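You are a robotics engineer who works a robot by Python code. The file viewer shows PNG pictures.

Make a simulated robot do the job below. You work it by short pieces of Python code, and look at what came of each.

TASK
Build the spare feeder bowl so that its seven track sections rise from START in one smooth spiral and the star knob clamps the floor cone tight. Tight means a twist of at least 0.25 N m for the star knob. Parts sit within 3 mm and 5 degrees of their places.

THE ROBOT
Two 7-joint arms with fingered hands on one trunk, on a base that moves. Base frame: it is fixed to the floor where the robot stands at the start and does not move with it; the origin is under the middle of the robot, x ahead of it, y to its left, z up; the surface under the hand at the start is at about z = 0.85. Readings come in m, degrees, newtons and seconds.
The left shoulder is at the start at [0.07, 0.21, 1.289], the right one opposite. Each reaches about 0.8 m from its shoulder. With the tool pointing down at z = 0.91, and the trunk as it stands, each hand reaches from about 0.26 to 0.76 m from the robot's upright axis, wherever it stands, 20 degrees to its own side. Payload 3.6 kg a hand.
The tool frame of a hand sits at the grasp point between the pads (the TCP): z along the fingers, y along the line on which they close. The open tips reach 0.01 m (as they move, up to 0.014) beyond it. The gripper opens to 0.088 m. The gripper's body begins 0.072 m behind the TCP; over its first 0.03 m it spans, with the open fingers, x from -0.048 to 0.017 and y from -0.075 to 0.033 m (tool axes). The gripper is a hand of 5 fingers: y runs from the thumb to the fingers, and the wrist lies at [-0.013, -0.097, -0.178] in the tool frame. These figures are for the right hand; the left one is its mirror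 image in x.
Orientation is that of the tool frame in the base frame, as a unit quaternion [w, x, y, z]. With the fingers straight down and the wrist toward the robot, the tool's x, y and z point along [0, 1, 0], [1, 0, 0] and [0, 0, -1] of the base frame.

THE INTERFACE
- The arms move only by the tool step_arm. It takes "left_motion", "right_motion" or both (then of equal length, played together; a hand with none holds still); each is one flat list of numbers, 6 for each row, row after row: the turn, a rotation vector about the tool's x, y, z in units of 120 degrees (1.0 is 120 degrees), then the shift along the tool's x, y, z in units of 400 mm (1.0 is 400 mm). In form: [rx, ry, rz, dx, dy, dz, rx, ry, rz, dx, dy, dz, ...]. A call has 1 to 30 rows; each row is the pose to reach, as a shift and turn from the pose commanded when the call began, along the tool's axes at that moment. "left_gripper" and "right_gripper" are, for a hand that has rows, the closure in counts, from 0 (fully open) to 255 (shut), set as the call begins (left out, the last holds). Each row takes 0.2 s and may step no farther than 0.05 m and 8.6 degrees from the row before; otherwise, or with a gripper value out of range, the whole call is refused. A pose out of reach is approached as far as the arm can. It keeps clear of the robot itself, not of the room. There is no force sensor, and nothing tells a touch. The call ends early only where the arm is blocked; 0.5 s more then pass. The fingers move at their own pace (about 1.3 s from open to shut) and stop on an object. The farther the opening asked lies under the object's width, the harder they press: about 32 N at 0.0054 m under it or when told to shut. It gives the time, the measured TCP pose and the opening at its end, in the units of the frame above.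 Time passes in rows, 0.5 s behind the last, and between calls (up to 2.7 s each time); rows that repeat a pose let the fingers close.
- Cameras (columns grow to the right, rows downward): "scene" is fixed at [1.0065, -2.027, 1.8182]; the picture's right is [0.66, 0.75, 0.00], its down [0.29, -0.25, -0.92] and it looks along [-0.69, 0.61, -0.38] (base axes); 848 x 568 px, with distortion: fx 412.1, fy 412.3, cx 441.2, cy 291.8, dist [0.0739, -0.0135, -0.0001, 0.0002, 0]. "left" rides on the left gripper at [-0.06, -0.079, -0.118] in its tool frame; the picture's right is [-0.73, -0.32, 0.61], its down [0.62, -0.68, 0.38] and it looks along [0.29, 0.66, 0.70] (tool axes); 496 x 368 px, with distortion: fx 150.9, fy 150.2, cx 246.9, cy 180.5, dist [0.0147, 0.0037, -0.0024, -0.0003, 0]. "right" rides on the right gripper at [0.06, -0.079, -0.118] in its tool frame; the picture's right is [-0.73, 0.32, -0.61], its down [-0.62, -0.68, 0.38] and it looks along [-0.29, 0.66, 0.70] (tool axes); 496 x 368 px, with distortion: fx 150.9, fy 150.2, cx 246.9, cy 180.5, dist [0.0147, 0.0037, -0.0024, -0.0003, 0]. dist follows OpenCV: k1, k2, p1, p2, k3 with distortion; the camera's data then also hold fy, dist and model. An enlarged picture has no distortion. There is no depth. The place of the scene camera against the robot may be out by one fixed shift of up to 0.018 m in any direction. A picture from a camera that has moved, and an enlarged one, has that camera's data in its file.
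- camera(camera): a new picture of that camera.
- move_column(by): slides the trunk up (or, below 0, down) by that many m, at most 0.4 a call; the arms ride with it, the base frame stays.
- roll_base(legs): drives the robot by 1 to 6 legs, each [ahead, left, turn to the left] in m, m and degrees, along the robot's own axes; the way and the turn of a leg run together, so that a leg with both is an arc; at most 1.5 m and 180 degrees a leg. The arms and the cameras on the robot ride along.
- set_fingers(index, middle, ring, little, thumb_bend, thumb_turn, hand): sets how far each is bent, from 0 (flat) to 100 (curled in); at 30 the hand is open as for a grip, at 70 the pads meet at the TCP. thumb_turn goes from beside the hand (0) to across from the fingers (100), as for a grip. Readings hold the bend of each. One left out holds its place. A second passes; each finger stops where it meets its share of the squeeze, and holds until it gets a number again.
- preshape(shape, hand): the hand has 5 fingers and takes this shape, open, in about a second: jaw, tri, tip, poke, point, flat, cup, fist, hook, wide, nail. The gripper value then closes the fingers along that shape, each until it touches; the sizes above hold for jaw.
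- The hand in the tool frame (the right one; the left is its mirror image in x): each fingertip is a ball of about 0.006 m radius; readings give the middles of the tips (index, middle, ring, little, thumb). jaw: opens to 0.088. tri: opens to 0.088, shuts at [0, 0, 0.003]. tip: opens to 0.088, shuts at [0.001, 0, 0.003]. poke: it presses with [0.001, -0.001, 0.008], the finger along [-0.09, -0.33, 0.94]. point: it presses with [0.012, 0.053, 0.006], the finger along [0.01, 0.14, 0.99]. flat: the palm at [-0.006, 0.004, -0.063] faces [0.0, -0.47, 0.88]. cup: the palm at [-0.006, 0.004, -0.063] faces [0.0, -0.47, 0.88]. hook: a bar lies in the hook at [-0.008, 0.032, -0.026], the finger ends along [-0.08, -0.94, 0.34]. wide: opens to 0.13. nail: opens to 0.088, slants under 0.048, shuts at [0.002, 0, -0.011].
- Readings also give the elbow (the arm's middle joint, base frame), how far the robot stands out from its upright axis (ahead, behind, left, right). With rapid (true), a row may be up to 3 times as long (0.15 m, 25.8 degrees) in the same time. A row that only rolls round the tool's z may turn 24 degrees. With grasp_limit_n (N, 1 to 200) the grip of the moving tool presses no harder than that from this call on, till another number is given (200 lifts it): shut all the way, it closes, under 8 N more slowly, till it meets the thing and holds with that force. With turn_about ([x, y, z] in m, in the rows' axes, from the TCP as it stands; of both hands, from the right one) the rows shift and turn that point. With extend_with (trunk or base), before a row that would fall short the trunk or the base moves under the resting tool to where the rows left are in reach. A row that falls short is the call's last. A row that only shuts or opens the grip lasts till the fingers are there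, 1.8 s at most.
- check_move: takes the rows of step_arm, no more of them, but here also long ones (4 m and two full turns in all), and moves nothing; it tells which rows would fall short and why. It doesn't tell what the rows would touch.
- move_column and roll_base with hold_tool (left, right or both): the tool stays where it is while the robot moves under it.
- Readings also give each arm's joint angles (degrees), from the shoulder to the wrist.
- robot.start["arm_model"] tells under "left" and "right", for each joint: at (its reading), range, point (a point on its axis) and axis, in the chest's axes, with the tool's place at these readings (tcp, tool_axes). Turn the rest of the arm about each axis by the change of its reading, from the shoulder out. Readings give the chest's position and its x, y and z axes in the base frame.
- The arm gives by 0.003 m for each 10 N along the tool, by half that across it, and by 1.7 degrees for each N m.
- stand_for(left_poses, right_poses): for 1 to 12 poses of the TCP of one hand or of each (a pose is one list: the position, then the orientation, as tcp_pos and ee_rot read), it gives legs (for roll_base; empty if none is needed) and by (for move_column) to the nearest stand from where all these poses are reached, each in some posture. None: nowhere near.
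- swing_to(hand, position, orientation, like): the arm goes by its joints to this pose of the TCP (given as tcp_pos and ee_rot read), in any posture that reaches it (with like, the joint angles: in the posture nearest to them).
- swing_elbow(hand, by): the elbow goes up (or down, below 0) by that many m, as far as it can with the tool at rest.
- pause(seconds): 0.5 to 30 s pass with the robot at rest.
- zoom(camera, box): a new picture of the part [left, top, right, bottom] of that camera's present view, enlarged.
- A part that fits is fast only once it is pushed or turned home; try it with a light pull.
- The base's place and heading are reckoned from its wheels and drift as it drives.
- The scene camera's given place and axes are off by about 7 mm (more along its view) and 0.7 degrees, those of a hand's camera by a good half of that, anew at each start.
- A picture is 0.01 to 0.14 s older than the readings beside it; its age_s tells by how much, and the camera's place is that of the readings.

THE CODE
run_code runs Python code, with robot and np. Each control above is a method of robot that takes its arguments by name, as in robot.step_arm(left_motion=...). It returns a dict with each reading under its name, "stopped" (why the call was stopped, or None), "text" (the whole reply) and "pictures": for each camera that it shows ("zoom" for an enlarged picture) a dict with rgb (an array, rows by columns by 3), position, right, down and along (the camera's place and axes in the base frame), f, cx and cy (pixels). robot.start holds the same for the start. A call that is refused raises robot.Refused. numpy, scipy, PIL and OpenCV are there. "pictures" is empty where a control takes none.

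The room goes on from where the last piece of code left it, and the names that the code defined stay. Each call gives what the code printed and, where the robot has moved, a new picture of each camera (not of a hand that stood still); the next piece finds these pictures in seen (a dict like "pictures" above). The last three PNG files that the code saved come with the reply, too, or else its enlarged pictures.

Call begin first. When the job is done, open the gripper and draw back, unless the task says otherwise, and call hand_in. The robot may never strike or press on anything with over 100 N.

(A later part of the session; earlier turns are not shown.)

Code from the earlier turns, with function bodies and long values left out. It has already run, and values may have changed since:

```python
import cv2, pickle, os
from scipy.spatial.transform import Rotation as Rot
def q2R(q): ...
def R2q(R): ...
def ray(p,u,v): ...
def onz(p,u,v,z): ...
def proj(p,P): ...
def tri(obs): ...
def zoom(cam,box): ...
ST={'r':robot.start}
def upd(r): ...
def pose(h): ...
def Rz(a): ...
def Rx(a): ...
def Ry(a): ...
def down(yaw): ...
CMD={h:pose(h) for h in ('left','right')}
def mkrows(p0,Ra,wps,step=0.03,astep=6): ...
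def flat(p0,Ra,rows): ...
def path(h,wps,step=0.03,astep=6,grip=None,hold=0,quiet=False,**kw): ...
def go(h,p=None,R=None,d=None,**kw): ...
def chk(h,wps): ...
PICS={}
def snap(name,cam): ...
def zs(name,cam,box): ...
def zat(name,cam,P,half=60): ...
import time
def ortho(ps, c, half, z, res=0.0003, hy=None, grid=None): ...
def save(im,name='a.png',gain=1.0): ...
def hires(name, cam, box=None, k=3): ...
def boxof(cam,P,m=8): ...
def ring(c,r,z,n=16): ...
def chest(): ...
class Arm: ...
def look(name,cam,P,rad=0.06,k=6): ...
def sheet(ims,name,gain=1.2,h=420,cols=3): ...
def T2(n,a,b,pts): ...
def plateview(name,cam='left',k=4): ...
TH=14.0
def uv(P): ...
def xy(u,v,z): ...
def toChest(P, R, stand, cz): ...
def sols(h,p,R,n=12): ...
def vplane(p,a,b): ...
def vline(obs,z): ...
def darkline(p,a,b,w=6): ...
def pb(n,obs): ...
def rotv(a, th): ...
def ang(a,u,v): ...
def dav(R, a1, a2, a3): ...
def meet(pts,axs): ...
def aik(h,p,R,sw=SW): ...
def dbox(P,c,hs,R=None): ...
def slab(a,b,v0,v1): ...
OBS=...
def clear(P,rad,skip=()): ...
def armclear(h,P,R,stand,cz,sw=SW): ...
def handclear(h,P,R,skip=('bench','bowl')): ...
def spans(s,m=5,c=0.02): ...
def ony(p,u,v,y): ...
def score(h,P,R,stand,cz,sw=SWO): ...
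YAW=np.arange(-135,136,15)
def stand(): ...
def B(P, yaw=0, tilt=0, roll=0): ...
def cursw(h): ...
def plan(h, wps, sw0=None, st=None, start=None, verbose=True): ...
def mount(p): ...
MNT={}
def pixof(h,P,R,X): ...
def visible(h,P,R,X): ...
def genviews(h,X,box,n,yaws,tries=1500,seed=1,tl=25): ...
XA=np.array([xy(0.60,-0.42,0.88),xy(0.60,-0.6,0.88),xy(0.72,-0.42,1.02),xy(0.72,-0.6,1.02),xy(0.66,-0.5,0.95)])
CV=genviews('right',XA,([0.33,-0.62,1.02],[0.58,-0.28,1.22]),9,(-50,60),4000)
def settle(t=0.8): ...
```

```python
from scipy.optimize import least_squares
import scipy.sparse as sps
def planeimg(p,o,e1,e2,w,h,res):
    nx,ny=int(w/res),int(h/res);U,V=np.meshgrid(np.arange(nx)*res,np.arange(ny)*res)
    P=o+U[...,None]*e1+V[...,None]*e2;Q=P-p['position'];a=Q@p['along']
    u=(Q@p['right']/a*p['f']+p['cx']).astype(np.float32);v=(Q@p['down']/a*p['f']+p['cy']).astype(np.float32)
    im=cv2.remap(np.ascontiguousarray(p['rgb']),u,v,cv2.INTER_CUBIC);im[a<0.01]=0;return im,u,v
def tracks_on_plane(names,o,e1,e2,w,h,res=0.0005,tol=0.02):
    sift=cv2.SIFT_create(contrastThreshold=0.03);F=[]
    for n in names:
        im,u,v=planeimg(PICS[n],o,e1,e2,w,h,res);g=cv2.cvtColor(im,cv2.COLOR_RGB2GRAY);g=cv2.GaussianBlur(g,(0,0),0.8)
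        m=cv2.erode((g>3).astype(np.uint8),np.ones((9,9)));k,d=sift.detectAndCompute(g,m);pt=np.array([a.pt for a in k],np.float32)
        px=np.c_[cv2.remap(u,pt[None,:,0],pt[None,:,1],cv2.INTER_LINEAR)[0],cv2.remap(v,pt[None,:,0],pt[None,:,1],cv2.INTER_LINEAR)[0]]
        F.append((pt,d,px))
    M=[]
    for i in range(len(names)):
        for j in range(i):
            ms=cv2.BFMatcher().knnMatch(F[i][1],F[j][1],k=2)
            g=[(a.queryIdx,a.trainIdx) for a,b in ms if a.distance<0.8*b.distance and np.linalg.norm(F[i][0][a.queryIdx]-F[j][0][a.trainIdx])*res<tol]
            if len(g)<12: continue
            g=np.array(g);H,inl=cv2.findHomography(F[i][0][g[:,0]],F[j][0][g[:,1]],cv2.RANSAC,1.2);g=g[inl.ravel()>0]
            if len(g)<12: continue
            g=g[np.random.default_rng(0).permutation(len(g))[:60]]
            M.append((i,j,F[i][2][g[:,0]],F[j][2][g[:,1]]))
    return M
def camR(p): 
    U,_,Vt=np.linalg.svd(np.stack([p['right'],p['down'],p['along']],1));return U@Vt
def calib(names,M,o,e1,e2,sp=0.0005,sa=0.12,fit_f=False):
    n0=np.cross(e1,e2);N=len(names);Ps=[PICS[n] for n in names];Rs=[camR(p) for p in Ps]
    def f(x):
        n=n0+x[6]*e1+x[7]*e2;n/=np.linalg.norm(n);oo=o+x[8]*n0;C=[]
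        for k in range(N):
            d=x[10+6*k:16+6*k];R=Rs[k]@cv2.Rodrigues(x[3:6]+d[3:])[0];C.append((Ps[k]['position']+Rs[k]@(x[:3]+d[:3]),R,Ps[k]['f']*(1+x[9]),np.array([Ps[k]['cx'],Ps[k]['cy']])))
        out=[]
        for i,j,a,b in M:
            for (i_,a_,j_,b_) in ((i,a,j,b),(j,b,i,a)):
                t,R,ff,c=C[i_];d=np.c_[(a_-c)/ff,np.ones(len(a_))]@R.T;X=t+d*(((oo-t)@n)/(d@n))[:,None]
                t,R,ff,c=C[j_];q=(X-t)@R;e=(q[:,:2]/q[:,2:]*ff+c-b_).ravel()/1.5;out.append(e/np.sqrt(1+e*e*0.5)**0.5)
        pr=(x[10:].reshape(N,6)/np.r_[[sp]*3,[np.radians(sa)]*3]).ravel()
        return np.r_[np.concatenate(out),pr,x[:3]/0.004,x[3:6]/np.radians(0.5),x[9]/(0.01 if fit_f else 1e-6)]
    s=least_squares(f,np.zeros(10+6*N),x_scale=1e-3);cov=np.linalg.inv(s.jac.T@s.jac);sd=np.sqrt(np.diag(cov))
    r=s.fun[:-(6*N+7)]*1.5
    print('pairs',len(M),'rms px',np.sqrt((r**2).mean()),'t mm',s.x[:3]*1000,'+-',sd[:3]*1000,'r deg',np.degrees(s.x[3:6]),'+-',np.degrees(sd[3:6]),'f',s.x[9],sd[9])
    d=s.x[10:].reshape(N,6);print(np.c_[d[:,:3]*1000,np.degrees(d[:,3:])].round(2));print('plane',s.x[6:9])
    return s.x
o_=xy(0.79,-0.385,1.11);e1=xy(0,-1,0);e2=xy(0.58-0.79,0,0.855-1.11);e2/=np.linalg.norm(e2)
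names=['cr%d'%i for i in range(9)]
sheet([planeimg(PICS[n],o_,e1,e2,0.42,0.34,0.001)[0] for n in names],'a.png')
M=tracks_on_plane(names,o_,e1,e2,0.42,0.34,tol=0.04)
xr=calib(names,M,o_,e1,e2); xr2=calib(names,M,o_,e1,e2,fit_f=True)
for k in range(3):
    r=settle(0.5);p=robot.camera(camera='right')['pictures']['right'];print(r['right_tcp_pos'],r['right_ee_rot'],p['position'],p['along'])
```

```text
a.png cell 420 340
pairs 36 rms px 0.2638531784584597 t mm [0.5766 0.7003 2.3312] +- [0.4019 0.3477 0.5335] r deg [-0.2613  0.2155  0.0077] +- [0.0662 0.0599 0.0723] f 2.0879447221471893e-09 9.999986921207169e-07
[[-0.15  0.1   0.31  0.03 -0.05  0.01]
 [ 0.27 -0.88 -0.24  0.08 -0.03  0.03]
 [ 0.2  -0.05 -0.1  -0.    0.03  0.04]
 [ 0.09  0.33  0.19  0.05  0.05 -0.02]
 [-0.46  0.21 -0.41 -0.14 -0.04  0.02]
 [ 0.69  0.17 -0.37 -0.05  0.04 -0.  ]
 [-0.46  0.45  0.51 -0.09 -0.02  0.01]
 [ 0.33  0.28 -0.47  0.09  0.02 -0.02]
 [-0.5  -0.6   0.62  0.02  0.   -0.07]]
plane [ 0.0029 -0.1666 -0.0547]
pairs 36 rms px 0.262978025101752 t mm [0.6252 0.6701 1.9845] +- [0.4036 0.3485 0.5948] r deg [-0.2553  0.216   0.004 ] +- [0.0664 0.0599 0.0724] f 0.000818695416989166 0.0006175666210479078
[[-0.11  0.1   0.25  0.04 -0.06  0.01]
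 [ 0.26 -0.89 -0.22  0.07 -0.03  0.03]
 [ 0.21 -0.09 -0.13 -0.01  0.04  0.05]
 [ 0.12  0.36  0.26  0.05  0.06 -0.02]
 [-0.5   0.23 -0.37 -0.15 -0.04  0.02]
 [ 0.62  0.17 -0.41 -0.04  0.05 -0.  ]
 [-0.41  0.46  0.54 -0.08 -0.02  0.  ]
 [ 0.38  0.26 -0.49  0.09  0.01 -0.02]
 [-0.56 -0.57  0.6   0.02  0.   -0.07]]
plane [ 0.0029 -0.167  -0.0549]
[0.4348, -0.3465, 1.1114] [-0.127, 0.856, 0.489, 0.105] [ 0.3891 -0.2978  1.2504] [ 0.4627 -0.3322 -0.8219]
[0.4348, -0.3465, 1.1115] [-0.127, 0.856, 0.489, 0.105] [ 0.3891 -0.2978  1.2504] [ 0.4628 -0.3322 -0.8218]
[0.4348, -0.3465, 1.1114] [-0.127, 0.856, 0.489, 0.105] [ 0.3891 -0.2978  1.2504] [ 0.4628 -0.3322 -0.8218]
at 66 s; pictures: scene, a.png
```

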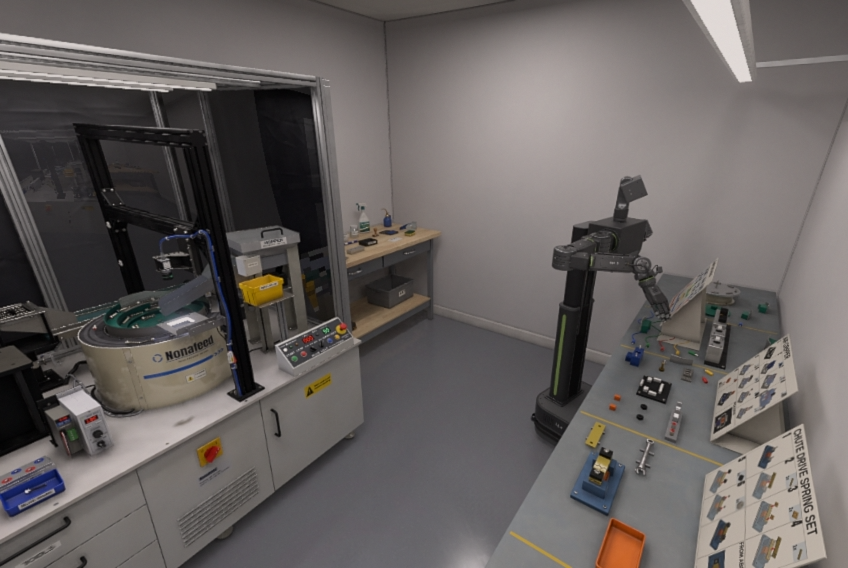

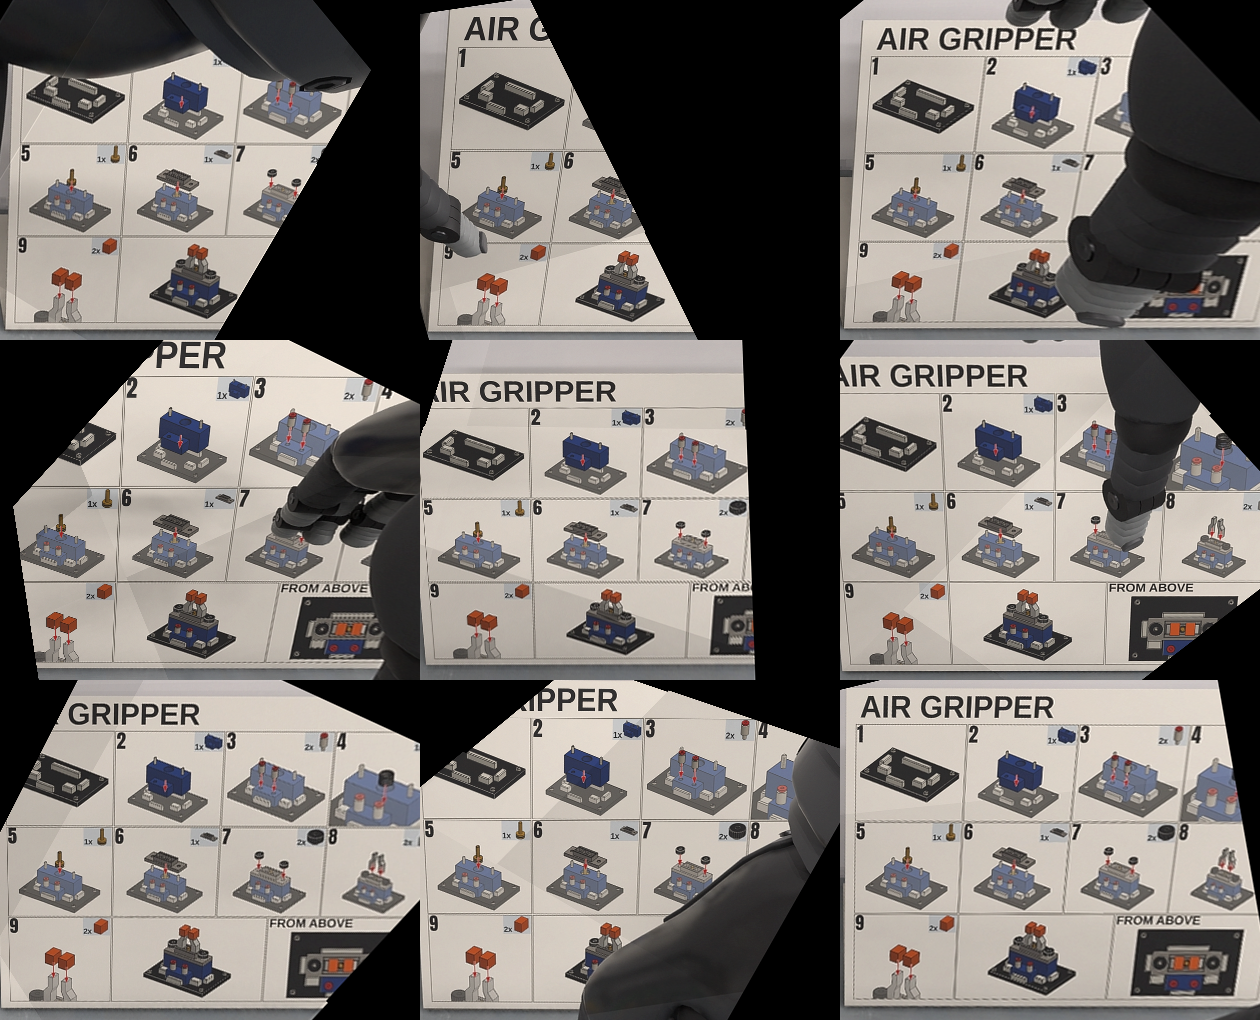

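```python
OBS['ag']=slab((0.58,0.855),(0.735,1.125),-0.80,-0.385)
CAL={'right':xr[:6].copy(),'left':np.zeros(6)}
def cor(p,cam=None):
    if isinstance(p,str): p=PICS[p]
    cam=cam or p.get('cam');q=dict(p)
    if cam in CAL and not p.get('cor'):
        x=CAL[cam];R=camR(p);q['position']=p['position']+R@x[:3];R=R@cv2.Rodrigues(x[3:6])[0];q['right'],q['down'],q['along']=R.T;q['cor']=True
    return q
def pj(p,X):
    Q=X-p['position'];a=Q@p['along'];return np.stack([Q@p['right']/a*p['f']+p['cx'],Q@p['down']/a*p['f']+p['cy']],-1)
G=dict(ri=0.078,rw=0.108,ro=0.111,al=22.1,h1=0.010,rise=0.0075,hw=0.013,bank=0.0)
RM=0.0945
def secgeo(n,g=None):
    g=g or G;al=np.radians(g['al']);h0=g['h1']+(n-1)*g['rise']+g.get('dh',0)
    hf=lambda ph,r=None: h0+g['rise']*(al-ph)/(2*al)+(0 if r is None else g['bank']*(g['rw']-r)/(g['rw']-g['ri']))
    ph=np.linspace(-al,al,25);c=lambda r,p,z: np.stack(np.broadcast_arrays(r*np.cos(p)-RM,r*np.sin(p),z),-1)
    E={'wo':c(g['ro'],ph,hf(ph)+g['hw']),'wi':c(g['rw'],ph,hf(ph)+g['hw']),'it':c(g['ri'],ph,hf(ph,g['ri'])),'ib':c(g['ri'],ph,0*ph),'ob':c(g['ro'],ph,0*ph)}
    t=np.linspace(0,1,11)
    for s,nm in ((al,'lo'),(-al,'hi')):
        r=g['ri']+(g['rw']-g['ri'])*t;E['et'+nm]=c(r,s,hf(s,r));E['eb'+nm]=c(g['ri']+(g['ro']-g['ri'])*t,s,0*t)
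        E['vi'+nm]=c(g['ri'],s,t*hf(s,g['ri']));E['vo'+nm]=c(g['ro'],s,t*(hf(s)+g['hw']));E['vw'+nm]=c(g['rw'],s,t*(hf(s)+g['hw']))
    def inside(X,e=0.0002):
        x=X[...,0]+RM;r=np.hypot(x,X[...,1]);p=np.arctan2(X[...,1],x);z=X[...,2]
        return (np.abs(p)<al-e/0.09)&(z>e)&(r>g['ri']+e)&(r<g['ro']-e)&((z<hf(p,r)-e)|((r>g['rw']+e)&(z<hf(p)+g['hw']-e)))
    return E,inside
def mids(E):
    A=np.concatenate([e[:-1] for e in E.values()]);Bb=np.concatenate([e[1:] for e in E.values()]);lab=np.concatenate([[k]*(len(e)-1) for k,e in E.items()]);return A,Bb,lab
def vis(Xl,caml,inside):
    d=caml-Xl;d/=np.linalg.norm(d,axis=1)[:,None];t=np.r_[np.arange(0.0006,0.01,0.0005),np.arange(0.01,0.12,0.001)]
    return ~inside(Xl[:,None]+d[:,None]*t[None,:,None]).any(1)
def prep(p):
    if '_f' not in p: p['_f']=cv2.GaussianBlur(np.sqrt(p['rgb'].astype(np.float32))*16,(0,0),0.8)
    return p['_f']
def search(p,a,b,rad,thr=2.0):
    im=prep(p);m=(a+b)/2;t=b-a;Ln=np.linalg.norm(t,axis=1);t=t/np.maximum(Ln,1e-6)[:,None];n=np.c_[-t[:,1],t[:,0]];o=np.arange(-rad-1,rad+1.01,0.5);acc=0
    for s in (-.33,0,.33):
        q=m[:,None]+o[None,:,None]*n[:,None]+(s*np.minimum(Ln,9))[:,None,None]*t[:,None]
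        acc=acc+cv2.remap(im,q[...,0].astype(np.float32),q[...,1].astype(np.float32),cv2.INTER_LINEAR,borderMode=cv2.BORDER_REPLICATE)/3
    g=np.linalg.norm(acc[:,2:]-acc[:,:-2],axis=2);oo=o[1:-1];w=np.minimum(g,12)**0.7*g**0.3*np.exp(-0.5*(oo/(rad*0.9))**2)
    pk=np.zeros_like(g,bool);pk[:,1:-1]=(g[:,1:-1]>=g[:,:-2])&(g[:,1:-1]>g[:,2:]);k=np.clip((w*pk).argmax(1),1,len(oo)-2);i=np.arange(len(k))
    den=g[i,k-1]-2*g[i,k]+g[i,k+1];off=oo[k]+0.25*(g[i,k-1]-g[i,k+1])/np.where(np.abs(den)<1e-6,-1,den)
    H,W=im.shape[:2];ok=pk[i,k]&(g[i,k]>thr)&(m[:,0]>3)&(m[:,0]<W-4)&(m[:,1]>3)&(m[:,1]<H-4)&(Ln>0.7)
    mi=np.clip(m.round().astype(int),0,[W-1,H-1])
    if 'mask' in p: ok&=p['mask'][mi[:,1],mi[:,0]]>0
    if '_v' not in p: p['_v']=cv2.erode((p['rgb'].max(2)>0).astype(np.uint8),np.ones((9,9)))
    ok&=p['_v'][mi[:,1],mi[:,0]]>0
    return m+n*off[:,None],n,ok
def efit(items,x0,prior,rads=(14,10,7,5,3,2.5,2),thr=2.0,verbose=True):
    # items: list of (picture, fn(x)->(edges in own frame, inside, R, t))
    x=np.array(x0,float)
    for rad in rads:
        obs=[]
        for p,fn in items:
            E,ins,R,t=fn(x);A,Bb,lab=mids(E);v=vis((A+Bb)/2,R.T@(p['position']-t),ins) if ins else np.ones(len(A),bool)
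            q,n,ok=search(p,pj(p,A@R.T+t),pj(p,Bb@R.T+t),rad,thr);obs.append((v&ok,q,n,v))
        def f(x):
            out=[];cache={}
            for (p,fn),(k,q,n,v) in zip(items,obs):
                if id(fn) not in cache:
                    E,ins,R,t=fn(x);A,Bb,lab=mids(E);cache[id(fn)]=(A+Bb)/2@R.T+t
                e=((pj(p,cache[id(fn)][k])-q[k])*n[k]).sum(1);c=max(rad/4,0.6);out.append(np.sign(e)*c*np.sqrt(np.log1p((e/c)**2)))
            return np.r_[np.concatenate(out),prior(x)]
        s=least_squares(f,x,x_scale='jac',max_nfev=15);x=s.x
    sd=np.sqrt(np.diag(np.linalg.pinv(s.jac.T@s.jac)))*0.7
    if verbose: print('  edges',[(int(o[0].sum()),int(o[3].sum())) for o in obs],'rms %.2f'%np.sqrt((s.fun**2).mean()))
    return x,sd
def draw(p,fns,x,gain=1.5,scale=1.5,crop=True,col=(255,60,60)):
    im=cv2.resize(np.clip(p['rgb']*float(gain),0,255).astype(np.uint8),None,fx=scale,fy=scale,interpolation=cv2.INTER_CUBIC);al=[]
    for fn in (fns if isinstance(fns,list) else [fns]):
        E,ins,R,t=fn(x);A,Bb,lab=mids(E);v=vis((A+Bb)/2,R.T@(p['position']-t),ins) if ins else np.ones(len(A),bool)
        a=(pj(p,(0.75*A+0.25*Bb)@R.T+t)+.5)*scale-.5;b=(pj(p,(0.25*A+0.75*Bb)@R.T+t)+.5)*scale-.5;al.append(a)
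        for a_,b_ in zip(a[v],b[v]): cv2.line(im,tuple((a_*16).astype(int).tolist()),tuple((b_*16).astype(int).tolist()),col,1,cv2.LINE_AA,4)
    if crop:
        al=np.concatenate(al);lo=np.maximum(al.min(0)-30,0).astype(int);hi=(al.max(0)+30).astype(int);im=im[lo[1]:hi[1],lo[0]:hi[0]]
    return im
def from_wall(lo,hi):
    # outer wall ends (low, high) -> x, y, yaw of the section's middle
    lo=np.array(lo[:2]);hi=np.array(hi[:2]);t=(lo-hi)/np.linalg.norm(lo-hi);n=np.array([t[1],-t[0]]);m=(lo+hi)/2-n*(G['ro']*np.cos(np.radians(G['al']))-RM)
    return [m[0],m[1],np.degrees(np.arctan2(n[1],n[0]))]
SEC={6:from_wall((0.7187,0.1535),(0.6968,0.2328)),4:from_wall((0.7127,-0.1054),(0.743,-0.0289)),1:from_wall((0.5464,-0.1819),(0.472,-0.2167)),
     2:from_wall((0.5468,0.5966),(0.5544,0.5161)),3:from_wall((0.5661,0.7572),(0.5946,0.6813)),7:from_wall((0.1872,0.3887),(0.2162,0.3112))}
print(SEC)
keys=['ri','rw','ro','al','h1','rise','hw','bank'];sc=np.array([1e-3,1e-3,1e-3,1,1e-3,1e-3,1e-3,1e-3])
VW={6:['s1a','s1b'],4:['s2a','s2b'],1:['s4a','s4b','s4c']};items=[];x0=[G[k] for k in keys]+[0.851]
for j,(n,vs) in enumerate(VW.items()):
    x0+=SEC[n]
    fn=(lambda n,j: lambda x:(*secgeo(n,dict(zip(keys,x[:8]))),Rz(x[11+3*j]),np.array([x[9+3*j],x[10+3*j],x[8]])))(n,j)
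    items+=[(cor(v),fn) for v in vs]
x0=np.array(x0);x,sd=efit(items,x0,lambda x:np.r_[(x[:8]-x0[:8])/sc/2,(x[8]-0.851)/0.003])
print(dict(zip(keys,np.round(x[:8]/sc,2))),np.round(sd[:8]/sc,2),x[8:])
sheet([draw(p,fn,x) for p,fn in items],'a.png',1,cols=4)
```

```text
{6: [np.float64(0.7157935800500784), np.float64(0.19537136699995858), np.float64(-164.5616331599919)], 4: [np.float64(0.7356082859054692), np.float64(-0.070222889711578), np.float64(158.3925497575464)], 1: [np.float64(0.505664484181479), np.float64(-0.19174131100867933), np.float64(-64.93253656193953)], 2: [np.float64(0.5422922642433065), np.float64(0.555565667183219), np.float64(5.393304961001692)], 3: [np.float64(0.5725379041715735), np.float64(0.7163166043331994), np.float64(20.580859327825486)], 7: [np.float64(0.19388456429624173), np.float64(0.3470255143818195), np.float64(20.515524873076455)]}
  edges [(160, 176), (166, 176), (156, 157), (168, 176), (84, 178), (176, 180), (173, 180)] rms 0.48
{'ri': np.float64(77.6), 'rw': np.float64(108.5), 'ro': np.float64(108.53), 'al': np.float64(22.29), 'h1': np.float64(9.65), 'rise': np.float64(7.55), 'hw': np.float64(14.96), 'bank': np.float64(3.35)} [0.36 0.36 0.36 0.08 0.32 0.04 0.27 0.32] [   0.8524    0.7155    0.1903 -165.0022    0.7353   -0.073   157.7805    0.5059   -0.1946  -65.6981]
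a.png cell 429 397
at 66 s; pictures: a.png
```

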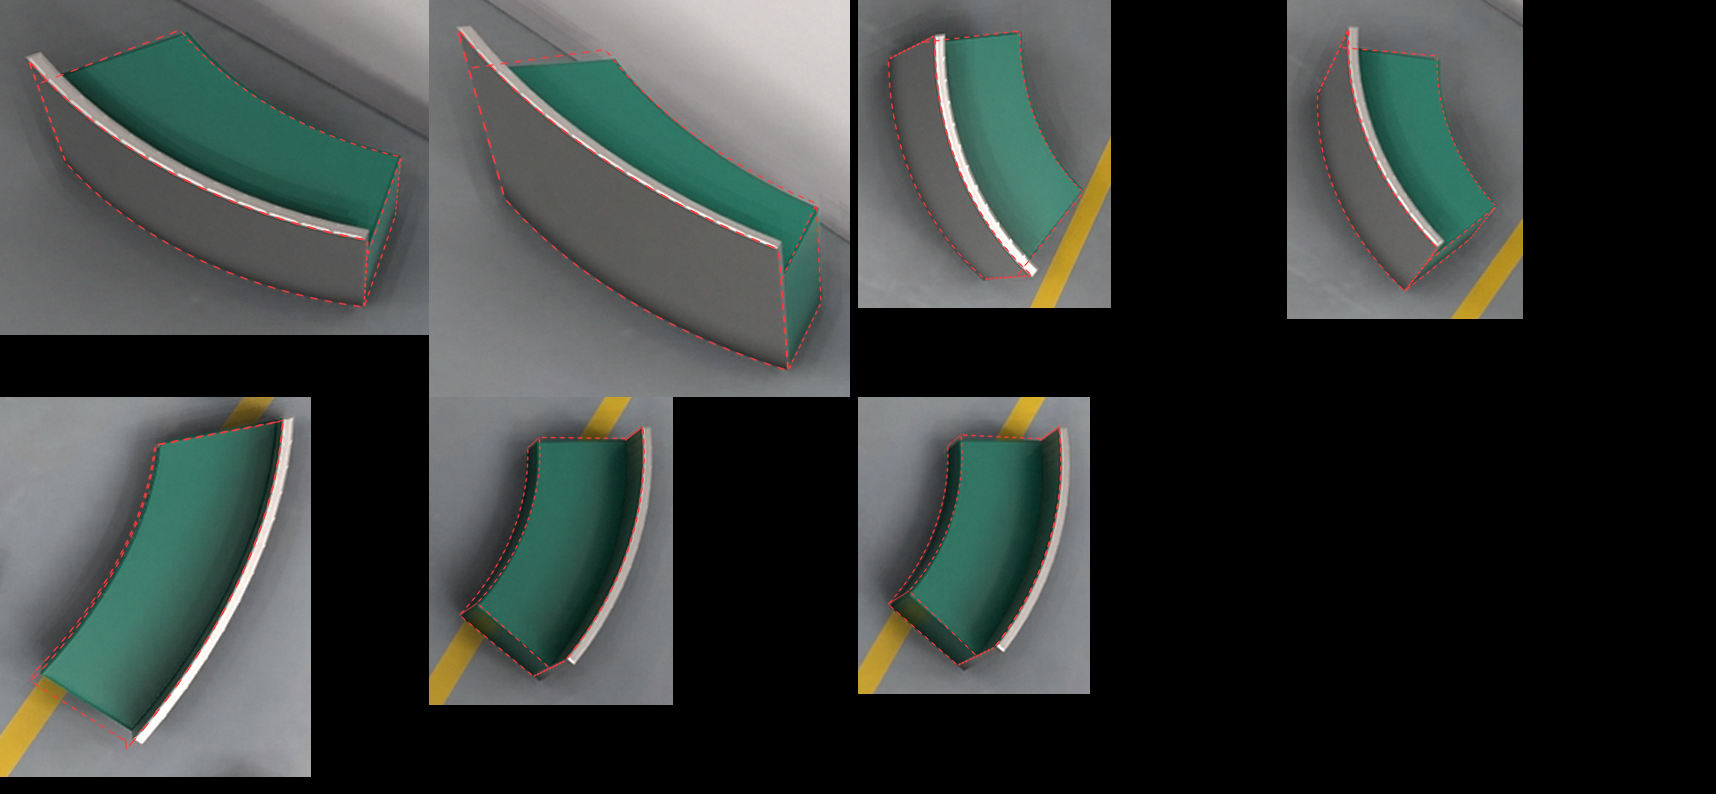

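```python
_secgeo=secgeo
def secgeo(n,g=None):
    g=g or G;E,inside=_secgeo(n,g);al=np.radians(g['al']);h0=g['h1']+(n-1)*g['rise']+g.get('dh',0)
    def cls(X,Xp):  # X first point inside, Xp the one before: 1 green, 2 wall top, 3 grey
        r=np.hypot(X[:,0]+RM,X[:,1]);rp=np.hypot(Xp[:,0]+RM,Xp[:,1]);p=np.arctan2(Xp[:,1],Xp[:,0]+RM);top=h0+g['rise']*(al-p)/(2*al)+g['hw']
        return np.where(r<g['rw'],1,np.where(Xp[:,2]>top,2,np.where(rp<g['rw'],1,3)))
    inside.cls=cls
    return E,inside
def cast(p,px,ins,R,t,dist):
    d=np.c_[(px[:,0]-p['cx'])/p['f'],(px[:,1]-p['cy'])/p['f'],np.ones(len(px))]@np.stack([p['right'],p['down'],p['along']])@R;d/=np.linalg.norm(d,axis=1)[:,None]
    o=R.T@(p['position']-t);s=dist[:,None]+np.r_[np.arange(-0.004,0.004,0.0001),np.arange(0.004,0.09,0.0005)][None]
    X=o+d[:,None]*s[...,None];I=ins(X,0);k=I.argmax(1);i=np.arange(len(k))
    return np.where(I.any(1),ins.cls(X[i,k],X[i,np.maximum(k-1,0)]),0)
def search2(p,a,b,rad,thr,sides=None):
    im=prep(p);m=(a+b)/2;t=b-a;Ln=np.linalg.norm(t,axis=1);t=t/np.maximum(Ln,1e-6)[:,None];n=np.c_[-t[:,1],t[:,0]];o=np.arange(-np.ceil(rad)-1,np.ceil(rad)+1.01,0.5);acc=0
    for s in (-.33,0,.33):
        q=m[:,None]+o[None,:,None]*n[:,None]+(s*np.minimum(Ln,9))[:,None,None]*t[:,None]
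        acc=acc+cv2.remap(im,q[...,0].astype(np.float32),q[...,1].astype(np.float32),cv2.INTER_LINEAR,borderMode=cv2.BORDER_REPLICATE)/3
    dv=acc[:,2:]-acc[:,:-2];oo=o[1:-1];g=np.linalg.norm(dv,axis=2);wt=np.ones(len(m));rr=np.full(len(m),float(rad))
    if sides is not None:
        cm,cp=sides(m-n*1.0),sides(m+n*1.0);gr=(acc[...,1]-acc[...,0])/(acc[...,1]+20)*150;dg=gr[:,2:]-gr[:,:-2];dl=dv[...,0]
        sg=(cp==1)*1.-(cm==1);sl=(cp==2)*1.-(cm==2)
        g=np.where((sg!=0)[:,None],dg*sg[:,None],np.where((sl!=0)[:,None],dl*sl[:,None],g));weak=(sg==0)&(sl==0)
        wt=np.where(sg!=0,1,np.where(sl!=0,0.7,0.4 if rad<6 else 0.1));g=np.maximum(g,0)
    w=np.minimum(g,12)**0.7*g**0.3*np.exp(-0.5*(oo/(rad*0.9))**2)
    pk=np.zeros_like(g,bool);pk[:,1:-1]=(g[:,1:-1]>=g[:,:-2])&(g[:,1:-1]>g[:,2:]);k=np.clip((w*pk).argmax(1),1,len(oo)-2);i=np.arange(len(k))
    den=g[i,k-1]-2*g[i,k]+g[i,k+1];off=oo[k]+0.25*(g[i,k-1]-g[i,k+1])/np.where(np.abs(den)<1e-6,-1,den)
    H,W=im.shape[:2];ok=pk[i,k]&(g[i,k]>thr)&(m[:,0]>3)&(m[:,0]<W-4)&(m[:,1]>3)&(m[:,1]<H-4)&(Ln>0.7)
    mi=np.clip(m.round().astype(int),0,[W-1,H-1])
    if 'mask' in p: ok&=p['mask'][mi[:,1],mi[:,0]]>0
    if '_v' not in p: p['_v']=cv2.erode((p['rgb'].max(2)>0).astype(np.uint8),np.ones((9,9)))
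    ok&=p['_v'][mi[:,1],mi[:,0]]>0
    return m+n*off[:,None],n,ok,wt
def efit(items,x0,prior,rads=(14,10,7,5,3,2.5,2),thr=2.0,verbose=True):
    x=np.array(x0,float)
    for rad in rads:
        obs=[]
        for p,fn in items:
            E,ins,R,t=fn(x);A,Bb,lab=mids(E);cl=R.T@(p['position']-t);v=vis((A+Bb)/2,cl,ins) if ins else np.ones(len(A),bool);sides=None
            if ins is not None and hasattr(ins,'cls'):
                dist=np.linalg.norm((A+Bb)/2-cl,axis=1);sides=lambda px: cast(p,px,ins,R,t,dist)
            q,n,ok,wt=search2(p,pj(p,A@R.T+t),pj(p,Bb@R.T+t),rad,thr,sides);obs.append((v&ok,q,n,v,wt))
        def f(x):
            out=[];cache={}
            for (p,fn),(k,q,n,v,wt) in zip(items,obs):
                if id(fn) not in cache:
                    E,ins,R,t=fn(x);A,Bb,lab=mids(E);cache[id(fn)]=(A+Bb)/2@R.T+t
                e=((pj(p,cache[id(fn)][k])-q[k])*n[k]).sum(1);c=max(rad/4,0.6);out.append(wt[k]*np.sign(e)*c*np.sqrt(np.log1p((e/c)**2)))
            return np.r_[np.concatenate(out),prior(x)]
        s=least_squares(f,x,x_scale='jac',max_nfev=12);x=s.x
    sd=np.sqrt(np.diag(np.linalg.pinv(s.jac.T@s.jac)))*0.7
    if verbose: print('  edges',[(int(o[0].sum()),int(o[3].sum())) for o in obs],'rms %.2f'%np.sqrt((s.fun**2).mean()))
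    return x,sd
def fitgeo(VW,SEC0,zb=0.851,sg=2):
    items=[];x0=[G[k] for k in keys]+[zb];NS=len(VW);nv=0
    for n in VW: x0+=list(SEC0[n])
    for j,(n,vs) in enumerate(VW.items()):
        for v in vs:
            k=9+3*NS+3*nv;nv+=1
            fn=(lambda n,j,k: lambda x:(*secgeo(n,dict(zip(keys,x[:8]))),Rz(x[11+3*j]),np.array([x[9+3*j],x[10+3*j],x[8]])+x[k:k+3]))(n,j,k);items.append((cor(v),fn))
    x0=np.r_[x0,np.zeros(3*nv)];pr=lambda s:lambda x:np.r_[(x[:8]-x0[:8])/sc/s,(x[8]-zb)/0.003,x[9+3*NS:]/0.0007]
    x,sd=efit(items,x0,pr(0.01),rads=(14,10,7,5));x,sd=efit(items,x,pr(sg),rads=(4,3,2.5,2))
    print({k:round(float(a),2) for k,a in zip(keys,x[:8]/sc)},np.round(sd[:8]/sc,2),x[8:9+3*NS],x[9+3*NS:]*1000)
    return x,items
t=time.time();x,items=fitgeo(VW,SEC);print(time.time()-t)
sheet([draw(p,fn,x) for p,fn in items],'a.png',1,cols=4)
```

```text
edges [(163, 165), (162, 165), (136, 136), (162, 165), (132, 173), (172, 173), (171, 172)] rms 0.73
  edges [(161, 165), (157, 164), (133, 135), (160, 165), (130, 171), (168, 172), (170, 172)] rms 0.26
{'ri': 77.43, 'rw': 106.97, 'ro': 110.35, 'al': 22.08, 'h1': 11.24, 'rise': 7.05, 'hw': 16.1, 'bank': 0.35} [0.4  0.42 0.42 0.1  0.42 0.06 0.34 0.34] [   0.8509    0.7177    0.1922 -165.4006    0.7373   -0.0734  157.5584    0.5067   -0.1953  -65.2389] [-0.2555 -0.2457  0.1608  0.2551  0.2456 -0.36   -0.3886 -0.4878  0.5051  0.3883  0.488   0.0418  0.8324  0.4619  0.1055 -0.4772 -0.0483 -0.1517 -0.3554
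 -0.413  -0.3053]
34.27949619293213
a.png cell 433 399
at 66 s; pictures: a.png
```

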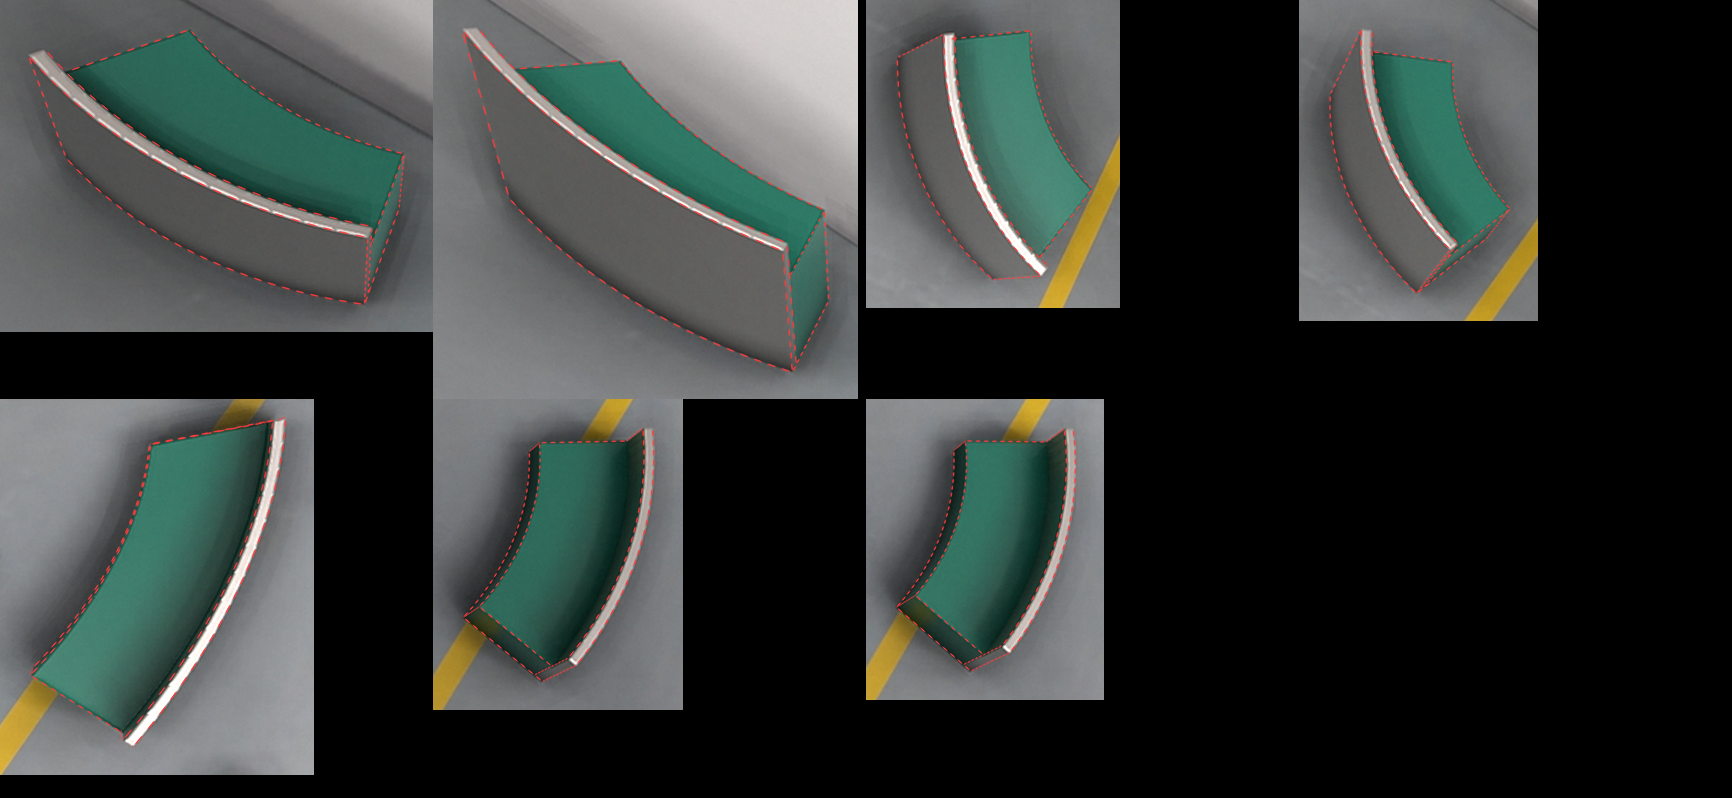

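```python
G.update(ri=0.0775,rw=0.107,ro=0.1103,al=22.1,h1=0.011,rise=0.007,hw=0.016,bank=0.0)
for j,n in enumerate(VW): SEC[n]=list(x[9+3*j:12+3*j])
def grip(h,g,hold=2,**kw):
    r=path(h,[CMD[h]],grip=g,hold=hold,quiet=True,**kw);return r
def tips(h): return np.array(ST['r'][h+'_fingertips'])*1000
ims=[]
for sh in ('tri','tip','jaw'):
    r=upd(robot.preshape(shape=sh,hand='right'))
    for g in (0,90,160,255):
        r=grip('right',g);print(sh,g,r['right_grip_width'],r['right_bend'],np.round(tips('right'),1).tolist())
        if g==160: ims.append(zoom('right',[190,110,370,290]))
    grip('right',0)
sheet(ims,'a.png',1.8)
```

```text
tri 0 0.0863 [31.0, 30.0, 95.0, 96.0, 30.0, 97.0] [[6.9, 49.4, 1.9], [-7.0, 50.3, 3.4], [-20.9, -6.2, -46.5], [-31.2, -6.6, -52.7], [0.2, -49.9, 0.7]]
tri 90 0.057 [44.0, 44.0, 95.0, 96.0, 45.0, 99.0] [[7.6, 34.0, 3.9], [-6.5, 33.9, 2.6], [-20.5, -5.7, -46.1], [-29.8, -7.2, -51.9], [0.0, -35.3, 3.3]]
tri 160 0.0323 [55.0, 55.0, 95.0, 96.0, 55.0, 100.0] [[7.4, 22.9, 3.8], [-7.0, 22.1, 3.2], [-20.5, -5.7, -46.1], [-29.8, -7.2, -51.9], [-0.4, -23.6, 2.6]]
tri 255 0.0 [72.0, 72.0, 98.0, 99.0, 76.0, 100.0] [[6.6, -2.5, 1.5], [-8.5, -1.2, 2.5], [-21.2, -5.4, -50.5], [-30.1, -6.4, -55.3], [-0.4, 1.0, -0.9]]
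tip 0 0.0823 [30.0, 93.0, 95.0, 96.0, 34.0, 98.0] [[0.3, 49.1, 2.2], [-7.1, -2.4, -40.5], [-21.7, -6.2, -45.9], [-30.8, -7.8, -52.1], [0.3, -50.8, 1.4]]
tip 90 0.0587 [44.0, 93.0, 95.0, 96.0, 44.0, 99.0] [[-0.6, 34.2, 3.7], [-7.3, -2.0, -39.5], [-21.7, -6.2, -45.9], [-31.4, -6.8, -50.8], [-0.1, -35.1, 2.5]]
tip 160 0.0326 [55.0, 93.0, 95.0, 96.0, 56.0, 100.0] [[0.5, 22.1, 3.3], [-7.3, -2.0, -39.5], [-21.7, -6.2, -45.9], [-30.9, -7.3, -52.5], [-0.3, -23.3, 2.8]]
tip 255 0.0001 [81.0, 95.0, 99.0, 100.0, 84.0, 100.0] [[5.5, -21.7, -10.8], [-8.1, 2.6, -43.1], [-20.7, -5.5, -51.0], [-30.2, -7.5, -57.1], [-1.1, 15.3, -7.9]]
jaw 0 0.0816 [32.0, 30.0, 31.0, 31.0, 35.0, 97.0] [[4.4, 46.6, 3.4], [-9.3, 49.3, 3.9], [-23.9, 50.2, -0.6], [-36.1, 47.5, -15.5], [0.6, -49.9, 0.9]]
jaw 90 0.0556 [44.0, 44.0, 44.0, 44.0, 45.0, 99.0] [[5.4, 33.4, 3.1], [-8.7, 34.0, 2.7], [-22.6, 35.3, 0.5], [-34.7, 36.1, -9.8], [0.4, -34.5, 2.5]]
jaw 160 0.0338 [55.0, 55.0, 55.0, 55.0, 55.0, 100.0] [[5.4, 21.9, 2.5], [-8.8, 22.6, 3.3], [-22.8, 22.6, -0.2], [-36.4, 25.0, -9.8], [-0.1, -24.3, 1.8]]
jaw 255 0.0 [71.0, 71.0, 71.0, 71.0, 77.0, 100.0] [[5.2, -0.4, 2.9], [-8.9, 1.6, 3.0], [-23.7, 2.9, 0.5], [-35.8, 4.2, -10.2], [-1.2, 2.5, -1.8]]
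a.png cell 496 369
at 104 s; pictures: scene, right, a.png
```

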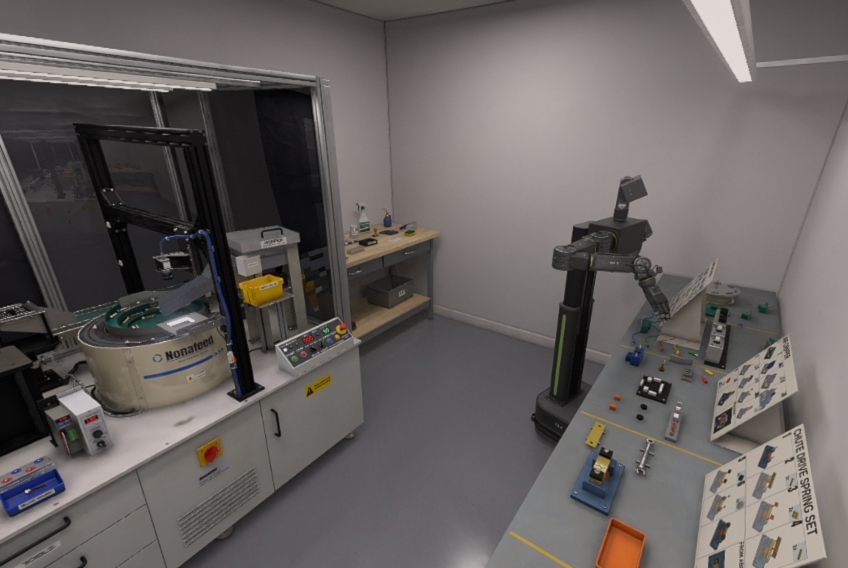

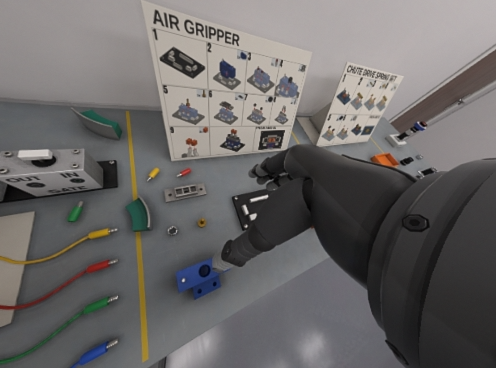

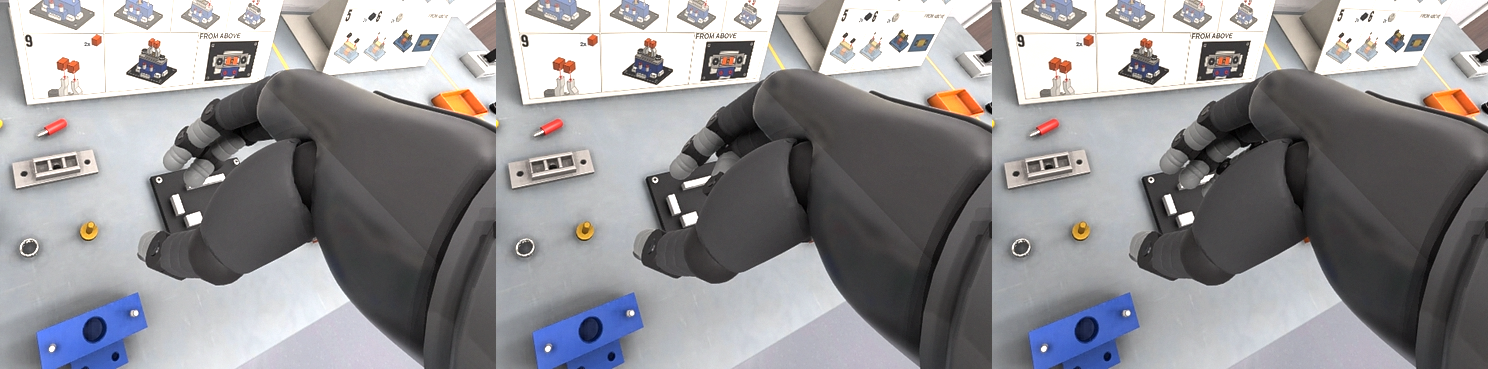

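```python
upd(robot.preshape(shape='tri',hand='right'))
w=[B([0.42,-0.40,1.10],20)];plan('right',w);r=path('right',w,grip=160,hold=3);settle()
p=zat('side','scene',pose('right')[0]+[0,0,0.05],40)
P,R=pose('right');im=np.clip(p['rgb']*2.0,0,255).astype(np.uint8)
for t_ in tips('right'): cv2.circle(im,tuple(proj(p,P+R@t_/1000)[0].astype(int).tolist()),3,(255,0,0),1)
for zz in np.arange(-0.06,0.011,0.01): cv2.circle(im,tuple(proj(p,P+R@[-0.025,0.06,zz])[0].astype(int).tolist()),2,(255,255,0),-1)
save(im,'a.png')
def ymap(h,P,sd,cz,zs=(0,0.12)):
    sc_=[min(score(h,[P[0],P[1],P[2]+dz],down(y),sd,cz)[0] for dz in zs) for y in YAW]
    return ''.join('#' if x>0.04 else '+' if x>0.015 else '.' for x in sc_)
print('         -135  -90   -45   0  45  90 135 (15 deg steps)')
SP=[(0.27,0.45),(0.27,0.58),(0.27,0.71),(0.29,0.83)]
for h,sds in (('left',[(0.03,0.2,-22),(-0.1,0.25,-22),(-0.15,0.35,-22),(-0.15,0.45,-30)]),('right',[(-0.1,0.35,45),(-0.15,0.45,30),(-0.15,0.55,15),(-0.05,0.3,60)])):
    for sd in sds:
        for cz in (1.2,1.3): print(h,sd,cz,[ymap(h,[*s,0.88],sd,cz) for s in SP])
```

```text
rows 9 unreach [] sw 90..90 end 90 min margin 17 arm clear 0.289 self 0.241 hand (0.218, 7, 'board')
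right at [ 0.5049 -0.2869  1.101 ] err mm [ 0.6 -0.4  1. ] deg [ 0.14 -0.46 -0.31] w 0.0319
         -135  -90   -45   0  45  90 135 (15 deg steps)
left (0.03, 0.2, -22) 1.2 ['...................', '++.................', '...+++............+', '.......+++......++#']
left (0.03, 0.2, -22) 1.3 ['...................', '####+++++..........', '++++++++++###+++###', '.......++##########']
left (-0.1, 0.25, -22) 1.2 ['###+.............++', '######++.........++', '..++###++...+++####', '.......++##++######']
left (-0.1, 0.25, -22) 1.3 ['####+.............+', '########+..........', '++#################', '.......++##########']
left (-0.15, 0.35, -22) 1.2 ['####+..............', '#####++........+...', '++#######+....+++#+', '.......++#########+']
left (-0.15, 0.35, -22) 1.3 ['#####+.............', '######++...........', '##########++++.....', '.......++########.+']
left (-0.15, 0.45, -30) 1.2 ['###+...............', '###+...............', '###++++.........+++', '.......+...++++###+']
left (-0.15, 0.45, -30) 1.3 ['####+............++', '####++............+', '##++++++...........', '+......++##+++#####']
right (-0.1, 0.35, 45) 1.2 ['.................++', '.......+++++++++...', '........++#########', '..........+#######.']
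right (-0.1, 0.35, 45) 1.3 ['++++............++.', '++....+++.++#####+#', '........++#########', '...........######..']
right (-0.15, 0.45, 30) 1.2 ['...............+##+', '......+++++++######', '.......++##########', '.........+########.']
right (-0.15, 0.45, 30) 1.3 ['++............+###+', '.....+++.++########', '.......++##########', '..........+######..']
right (-0.15, 0.55, 15) 1.2 ['.............+#####', '.....++++++++######', '.......++##########', '.........++########']
right (-0.15, 0.55, 15) 1.3 ['............+######', '....++++.+#########', '.......++##########', '.........+#######+.']
right (-0.05, 0.3, 60) 1.2 ['++...+.............', '+......++..+.......', '.........++########', '..........+########']
right (-0.05, 0.3, 60) 1.3 ['#+++++.............', '++..+++++...+++++++', '.........++########', '..........########.']
at 109 s; pictures: scene, right, a.png
```

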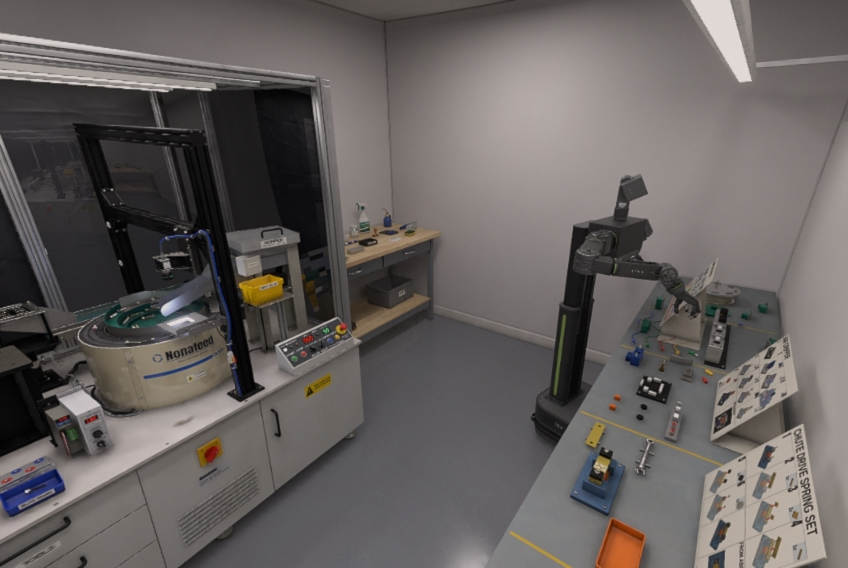

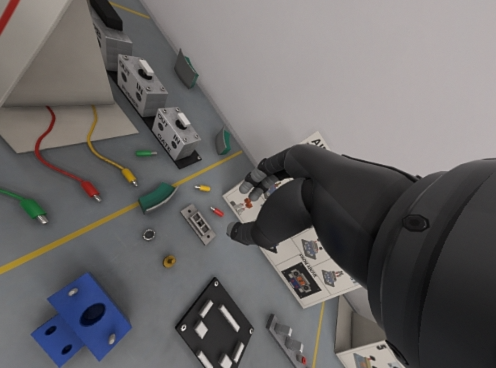

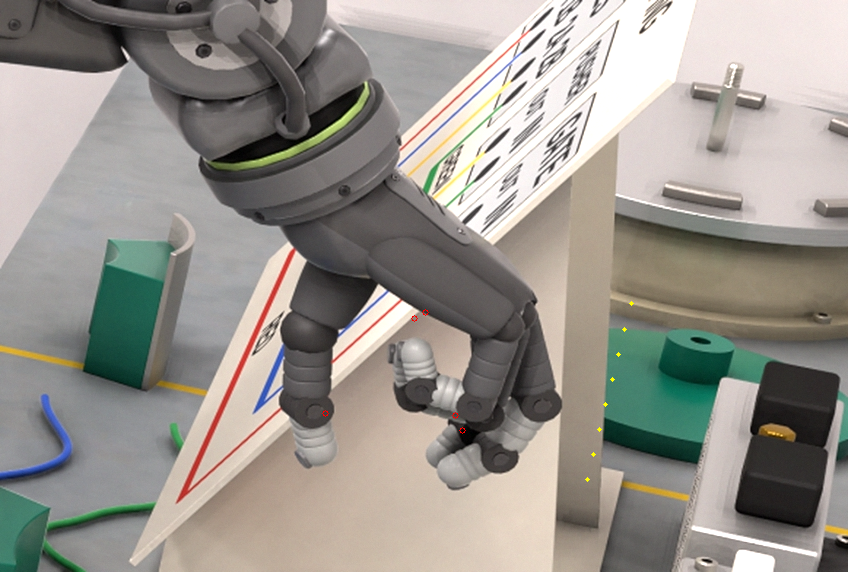

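```python
ZB=0.851
def hmid(n): return G['h1']+(n-0.5)*G['rise']
def grasp_pose(n,s,typ,depth=0.0035,zb=None):
    # s=(x,y,yaw) of the section; typ 'FO' fingers outside, 'TO' thumb outside
    zb=ZB if zb is None else zb
    nrm=np.array([np.cos(np.radians(s[2])),np.sin(np.radians(s[2])),0]);rc=(G['ri']+G['ro'])/2-RM
    return np.array([s[0],s[1],zb+hmid(n)-depth])+nrm*rc, down(s[2]+(0 if typ=='FO' else 180))
def fine(h,p,R,tol=0.0007,n=2,**kw):
    p=np.array(p,float);P,Rm=pose(h);off=CMD[h][0]-P;Ro=CMD[h][1]@Rm.T
    if np.linalg.norm(p-P)>0.08 or np.linalg.norm(off)>0.006: off=np.zeros(3);Ro=np.eye(3)
    path(h,[(p+off,Ro@R)],quiet=True,**kw);settle(0.6)
    for i in range(n):
        P,Rm=pose(h);e=p-P;Re=R@Rm.T
        if np.linalg.norm(e)<tol and Rot.from_matrix(Re).magnitude()<np.radians(0.35): break
        if np.linalg.norm(e)>0.008: print('fine: large error',e);break
        path(h,[(CMD[h][0]+e,Re@CMD[h][1])],quiet=True,hold=1);settle(0.6)
    P,Rm=pose(h);print(h,'at',P,'uv',uv(P),'err mm',np.round((P-p)*1000,1),'deg',np.round(np.degrees(Rot.from_matrix(Rm@R.T).as_rotvec()),2),'sw',cursw(h),'w',ST['r'][h+'_grip_width'])
def secpts(n,R,t): return np.concatenate(list(secgeo(n)[0].values()))@R.T+t
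def shoot(name,cam,X,m=4,kmax=6):
    p=cor(robot.camera(camera=cam)['pictures'][cam],cam);q=proj(p,X);b=[q[:,0].min()-m,q[:,1].min()-m,q[:,0].max()+m,q[:,1].max()+m]
    return cor(hires(name,cam,b,kmax))
def handmask(p,thr=70):
    # drop places next to the dark hand
    im=p['rgb'].astype(np.float32);g=(im[...,1]-im[...,0])/(im[...,1]+10);lum=im.mean(2);dark=((g<0.15)&(lum<thr)).astype(np.uint8)
    dark=cv2.morphologyEx(dark,cv2.MORPH_OPEN,np.ones((11,11)));p['mask']=1-cv2.dilate(dark,np.ones((9,9)));return p
def fitsec(n,ps,s0,zb=None,rads=(20,14,9,6,4,2.5,2),name='a.png',free_h=True):
    zb=ZB if zb is None else zb;ps=ps if isinstance(ps,list) else [ps]
    fn=lambda x:(*secgeo(n,dict(G,dh=x[4])),Rz(x[2]),np.array([x[0],x[1],x[3]]))
    x,sd=efit([(p,fn) for p in ps],[*s0,zb,0],lambda x:np.r_[(x[3]-zb)/0.001,x[4]/(0.004 if free_h else 1e-5)],rads=rads)
    print('sec',n,x[:3],'uv',uv([x[0],x[1],0])[:2],'yaw_b %.1f'%(x[2]-TH),'z %.4f dh %.1f mm'%(x[3],x[4]*1000),'sd',np.round(sd*[1e3,1e3,1,1e3,1e3],2))
    sheet([draw(p,fn,x,scale=1.3) for p in ps],name,1);return x
gp,gR=grasp_pose(1,SEC[1],'TO');w=[(gp+[0,0,0.16],gR),(gp+[0,0,0.07],gR)]
o=plan('right',w+[(gp,gR)]);print(chk('right',w+[(gp,gR)]))
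```

```text
rows 17 unreach [] sw 59..87 end 59 min margin 16 arm clear 0.133 self 0.224 hand (0.033, 8, 'valve')
every row is in reach
right fingertips at the last pose, as now bent (base frame): [[0.493, -0.179, 0.86], [0.505, -0.174, 0.86], [0.529, -0.193, 0.909], [0.539, -0.19, 0.915], [0.518, -0.216, 0.86]]
at 109 s; pictures: scene
```

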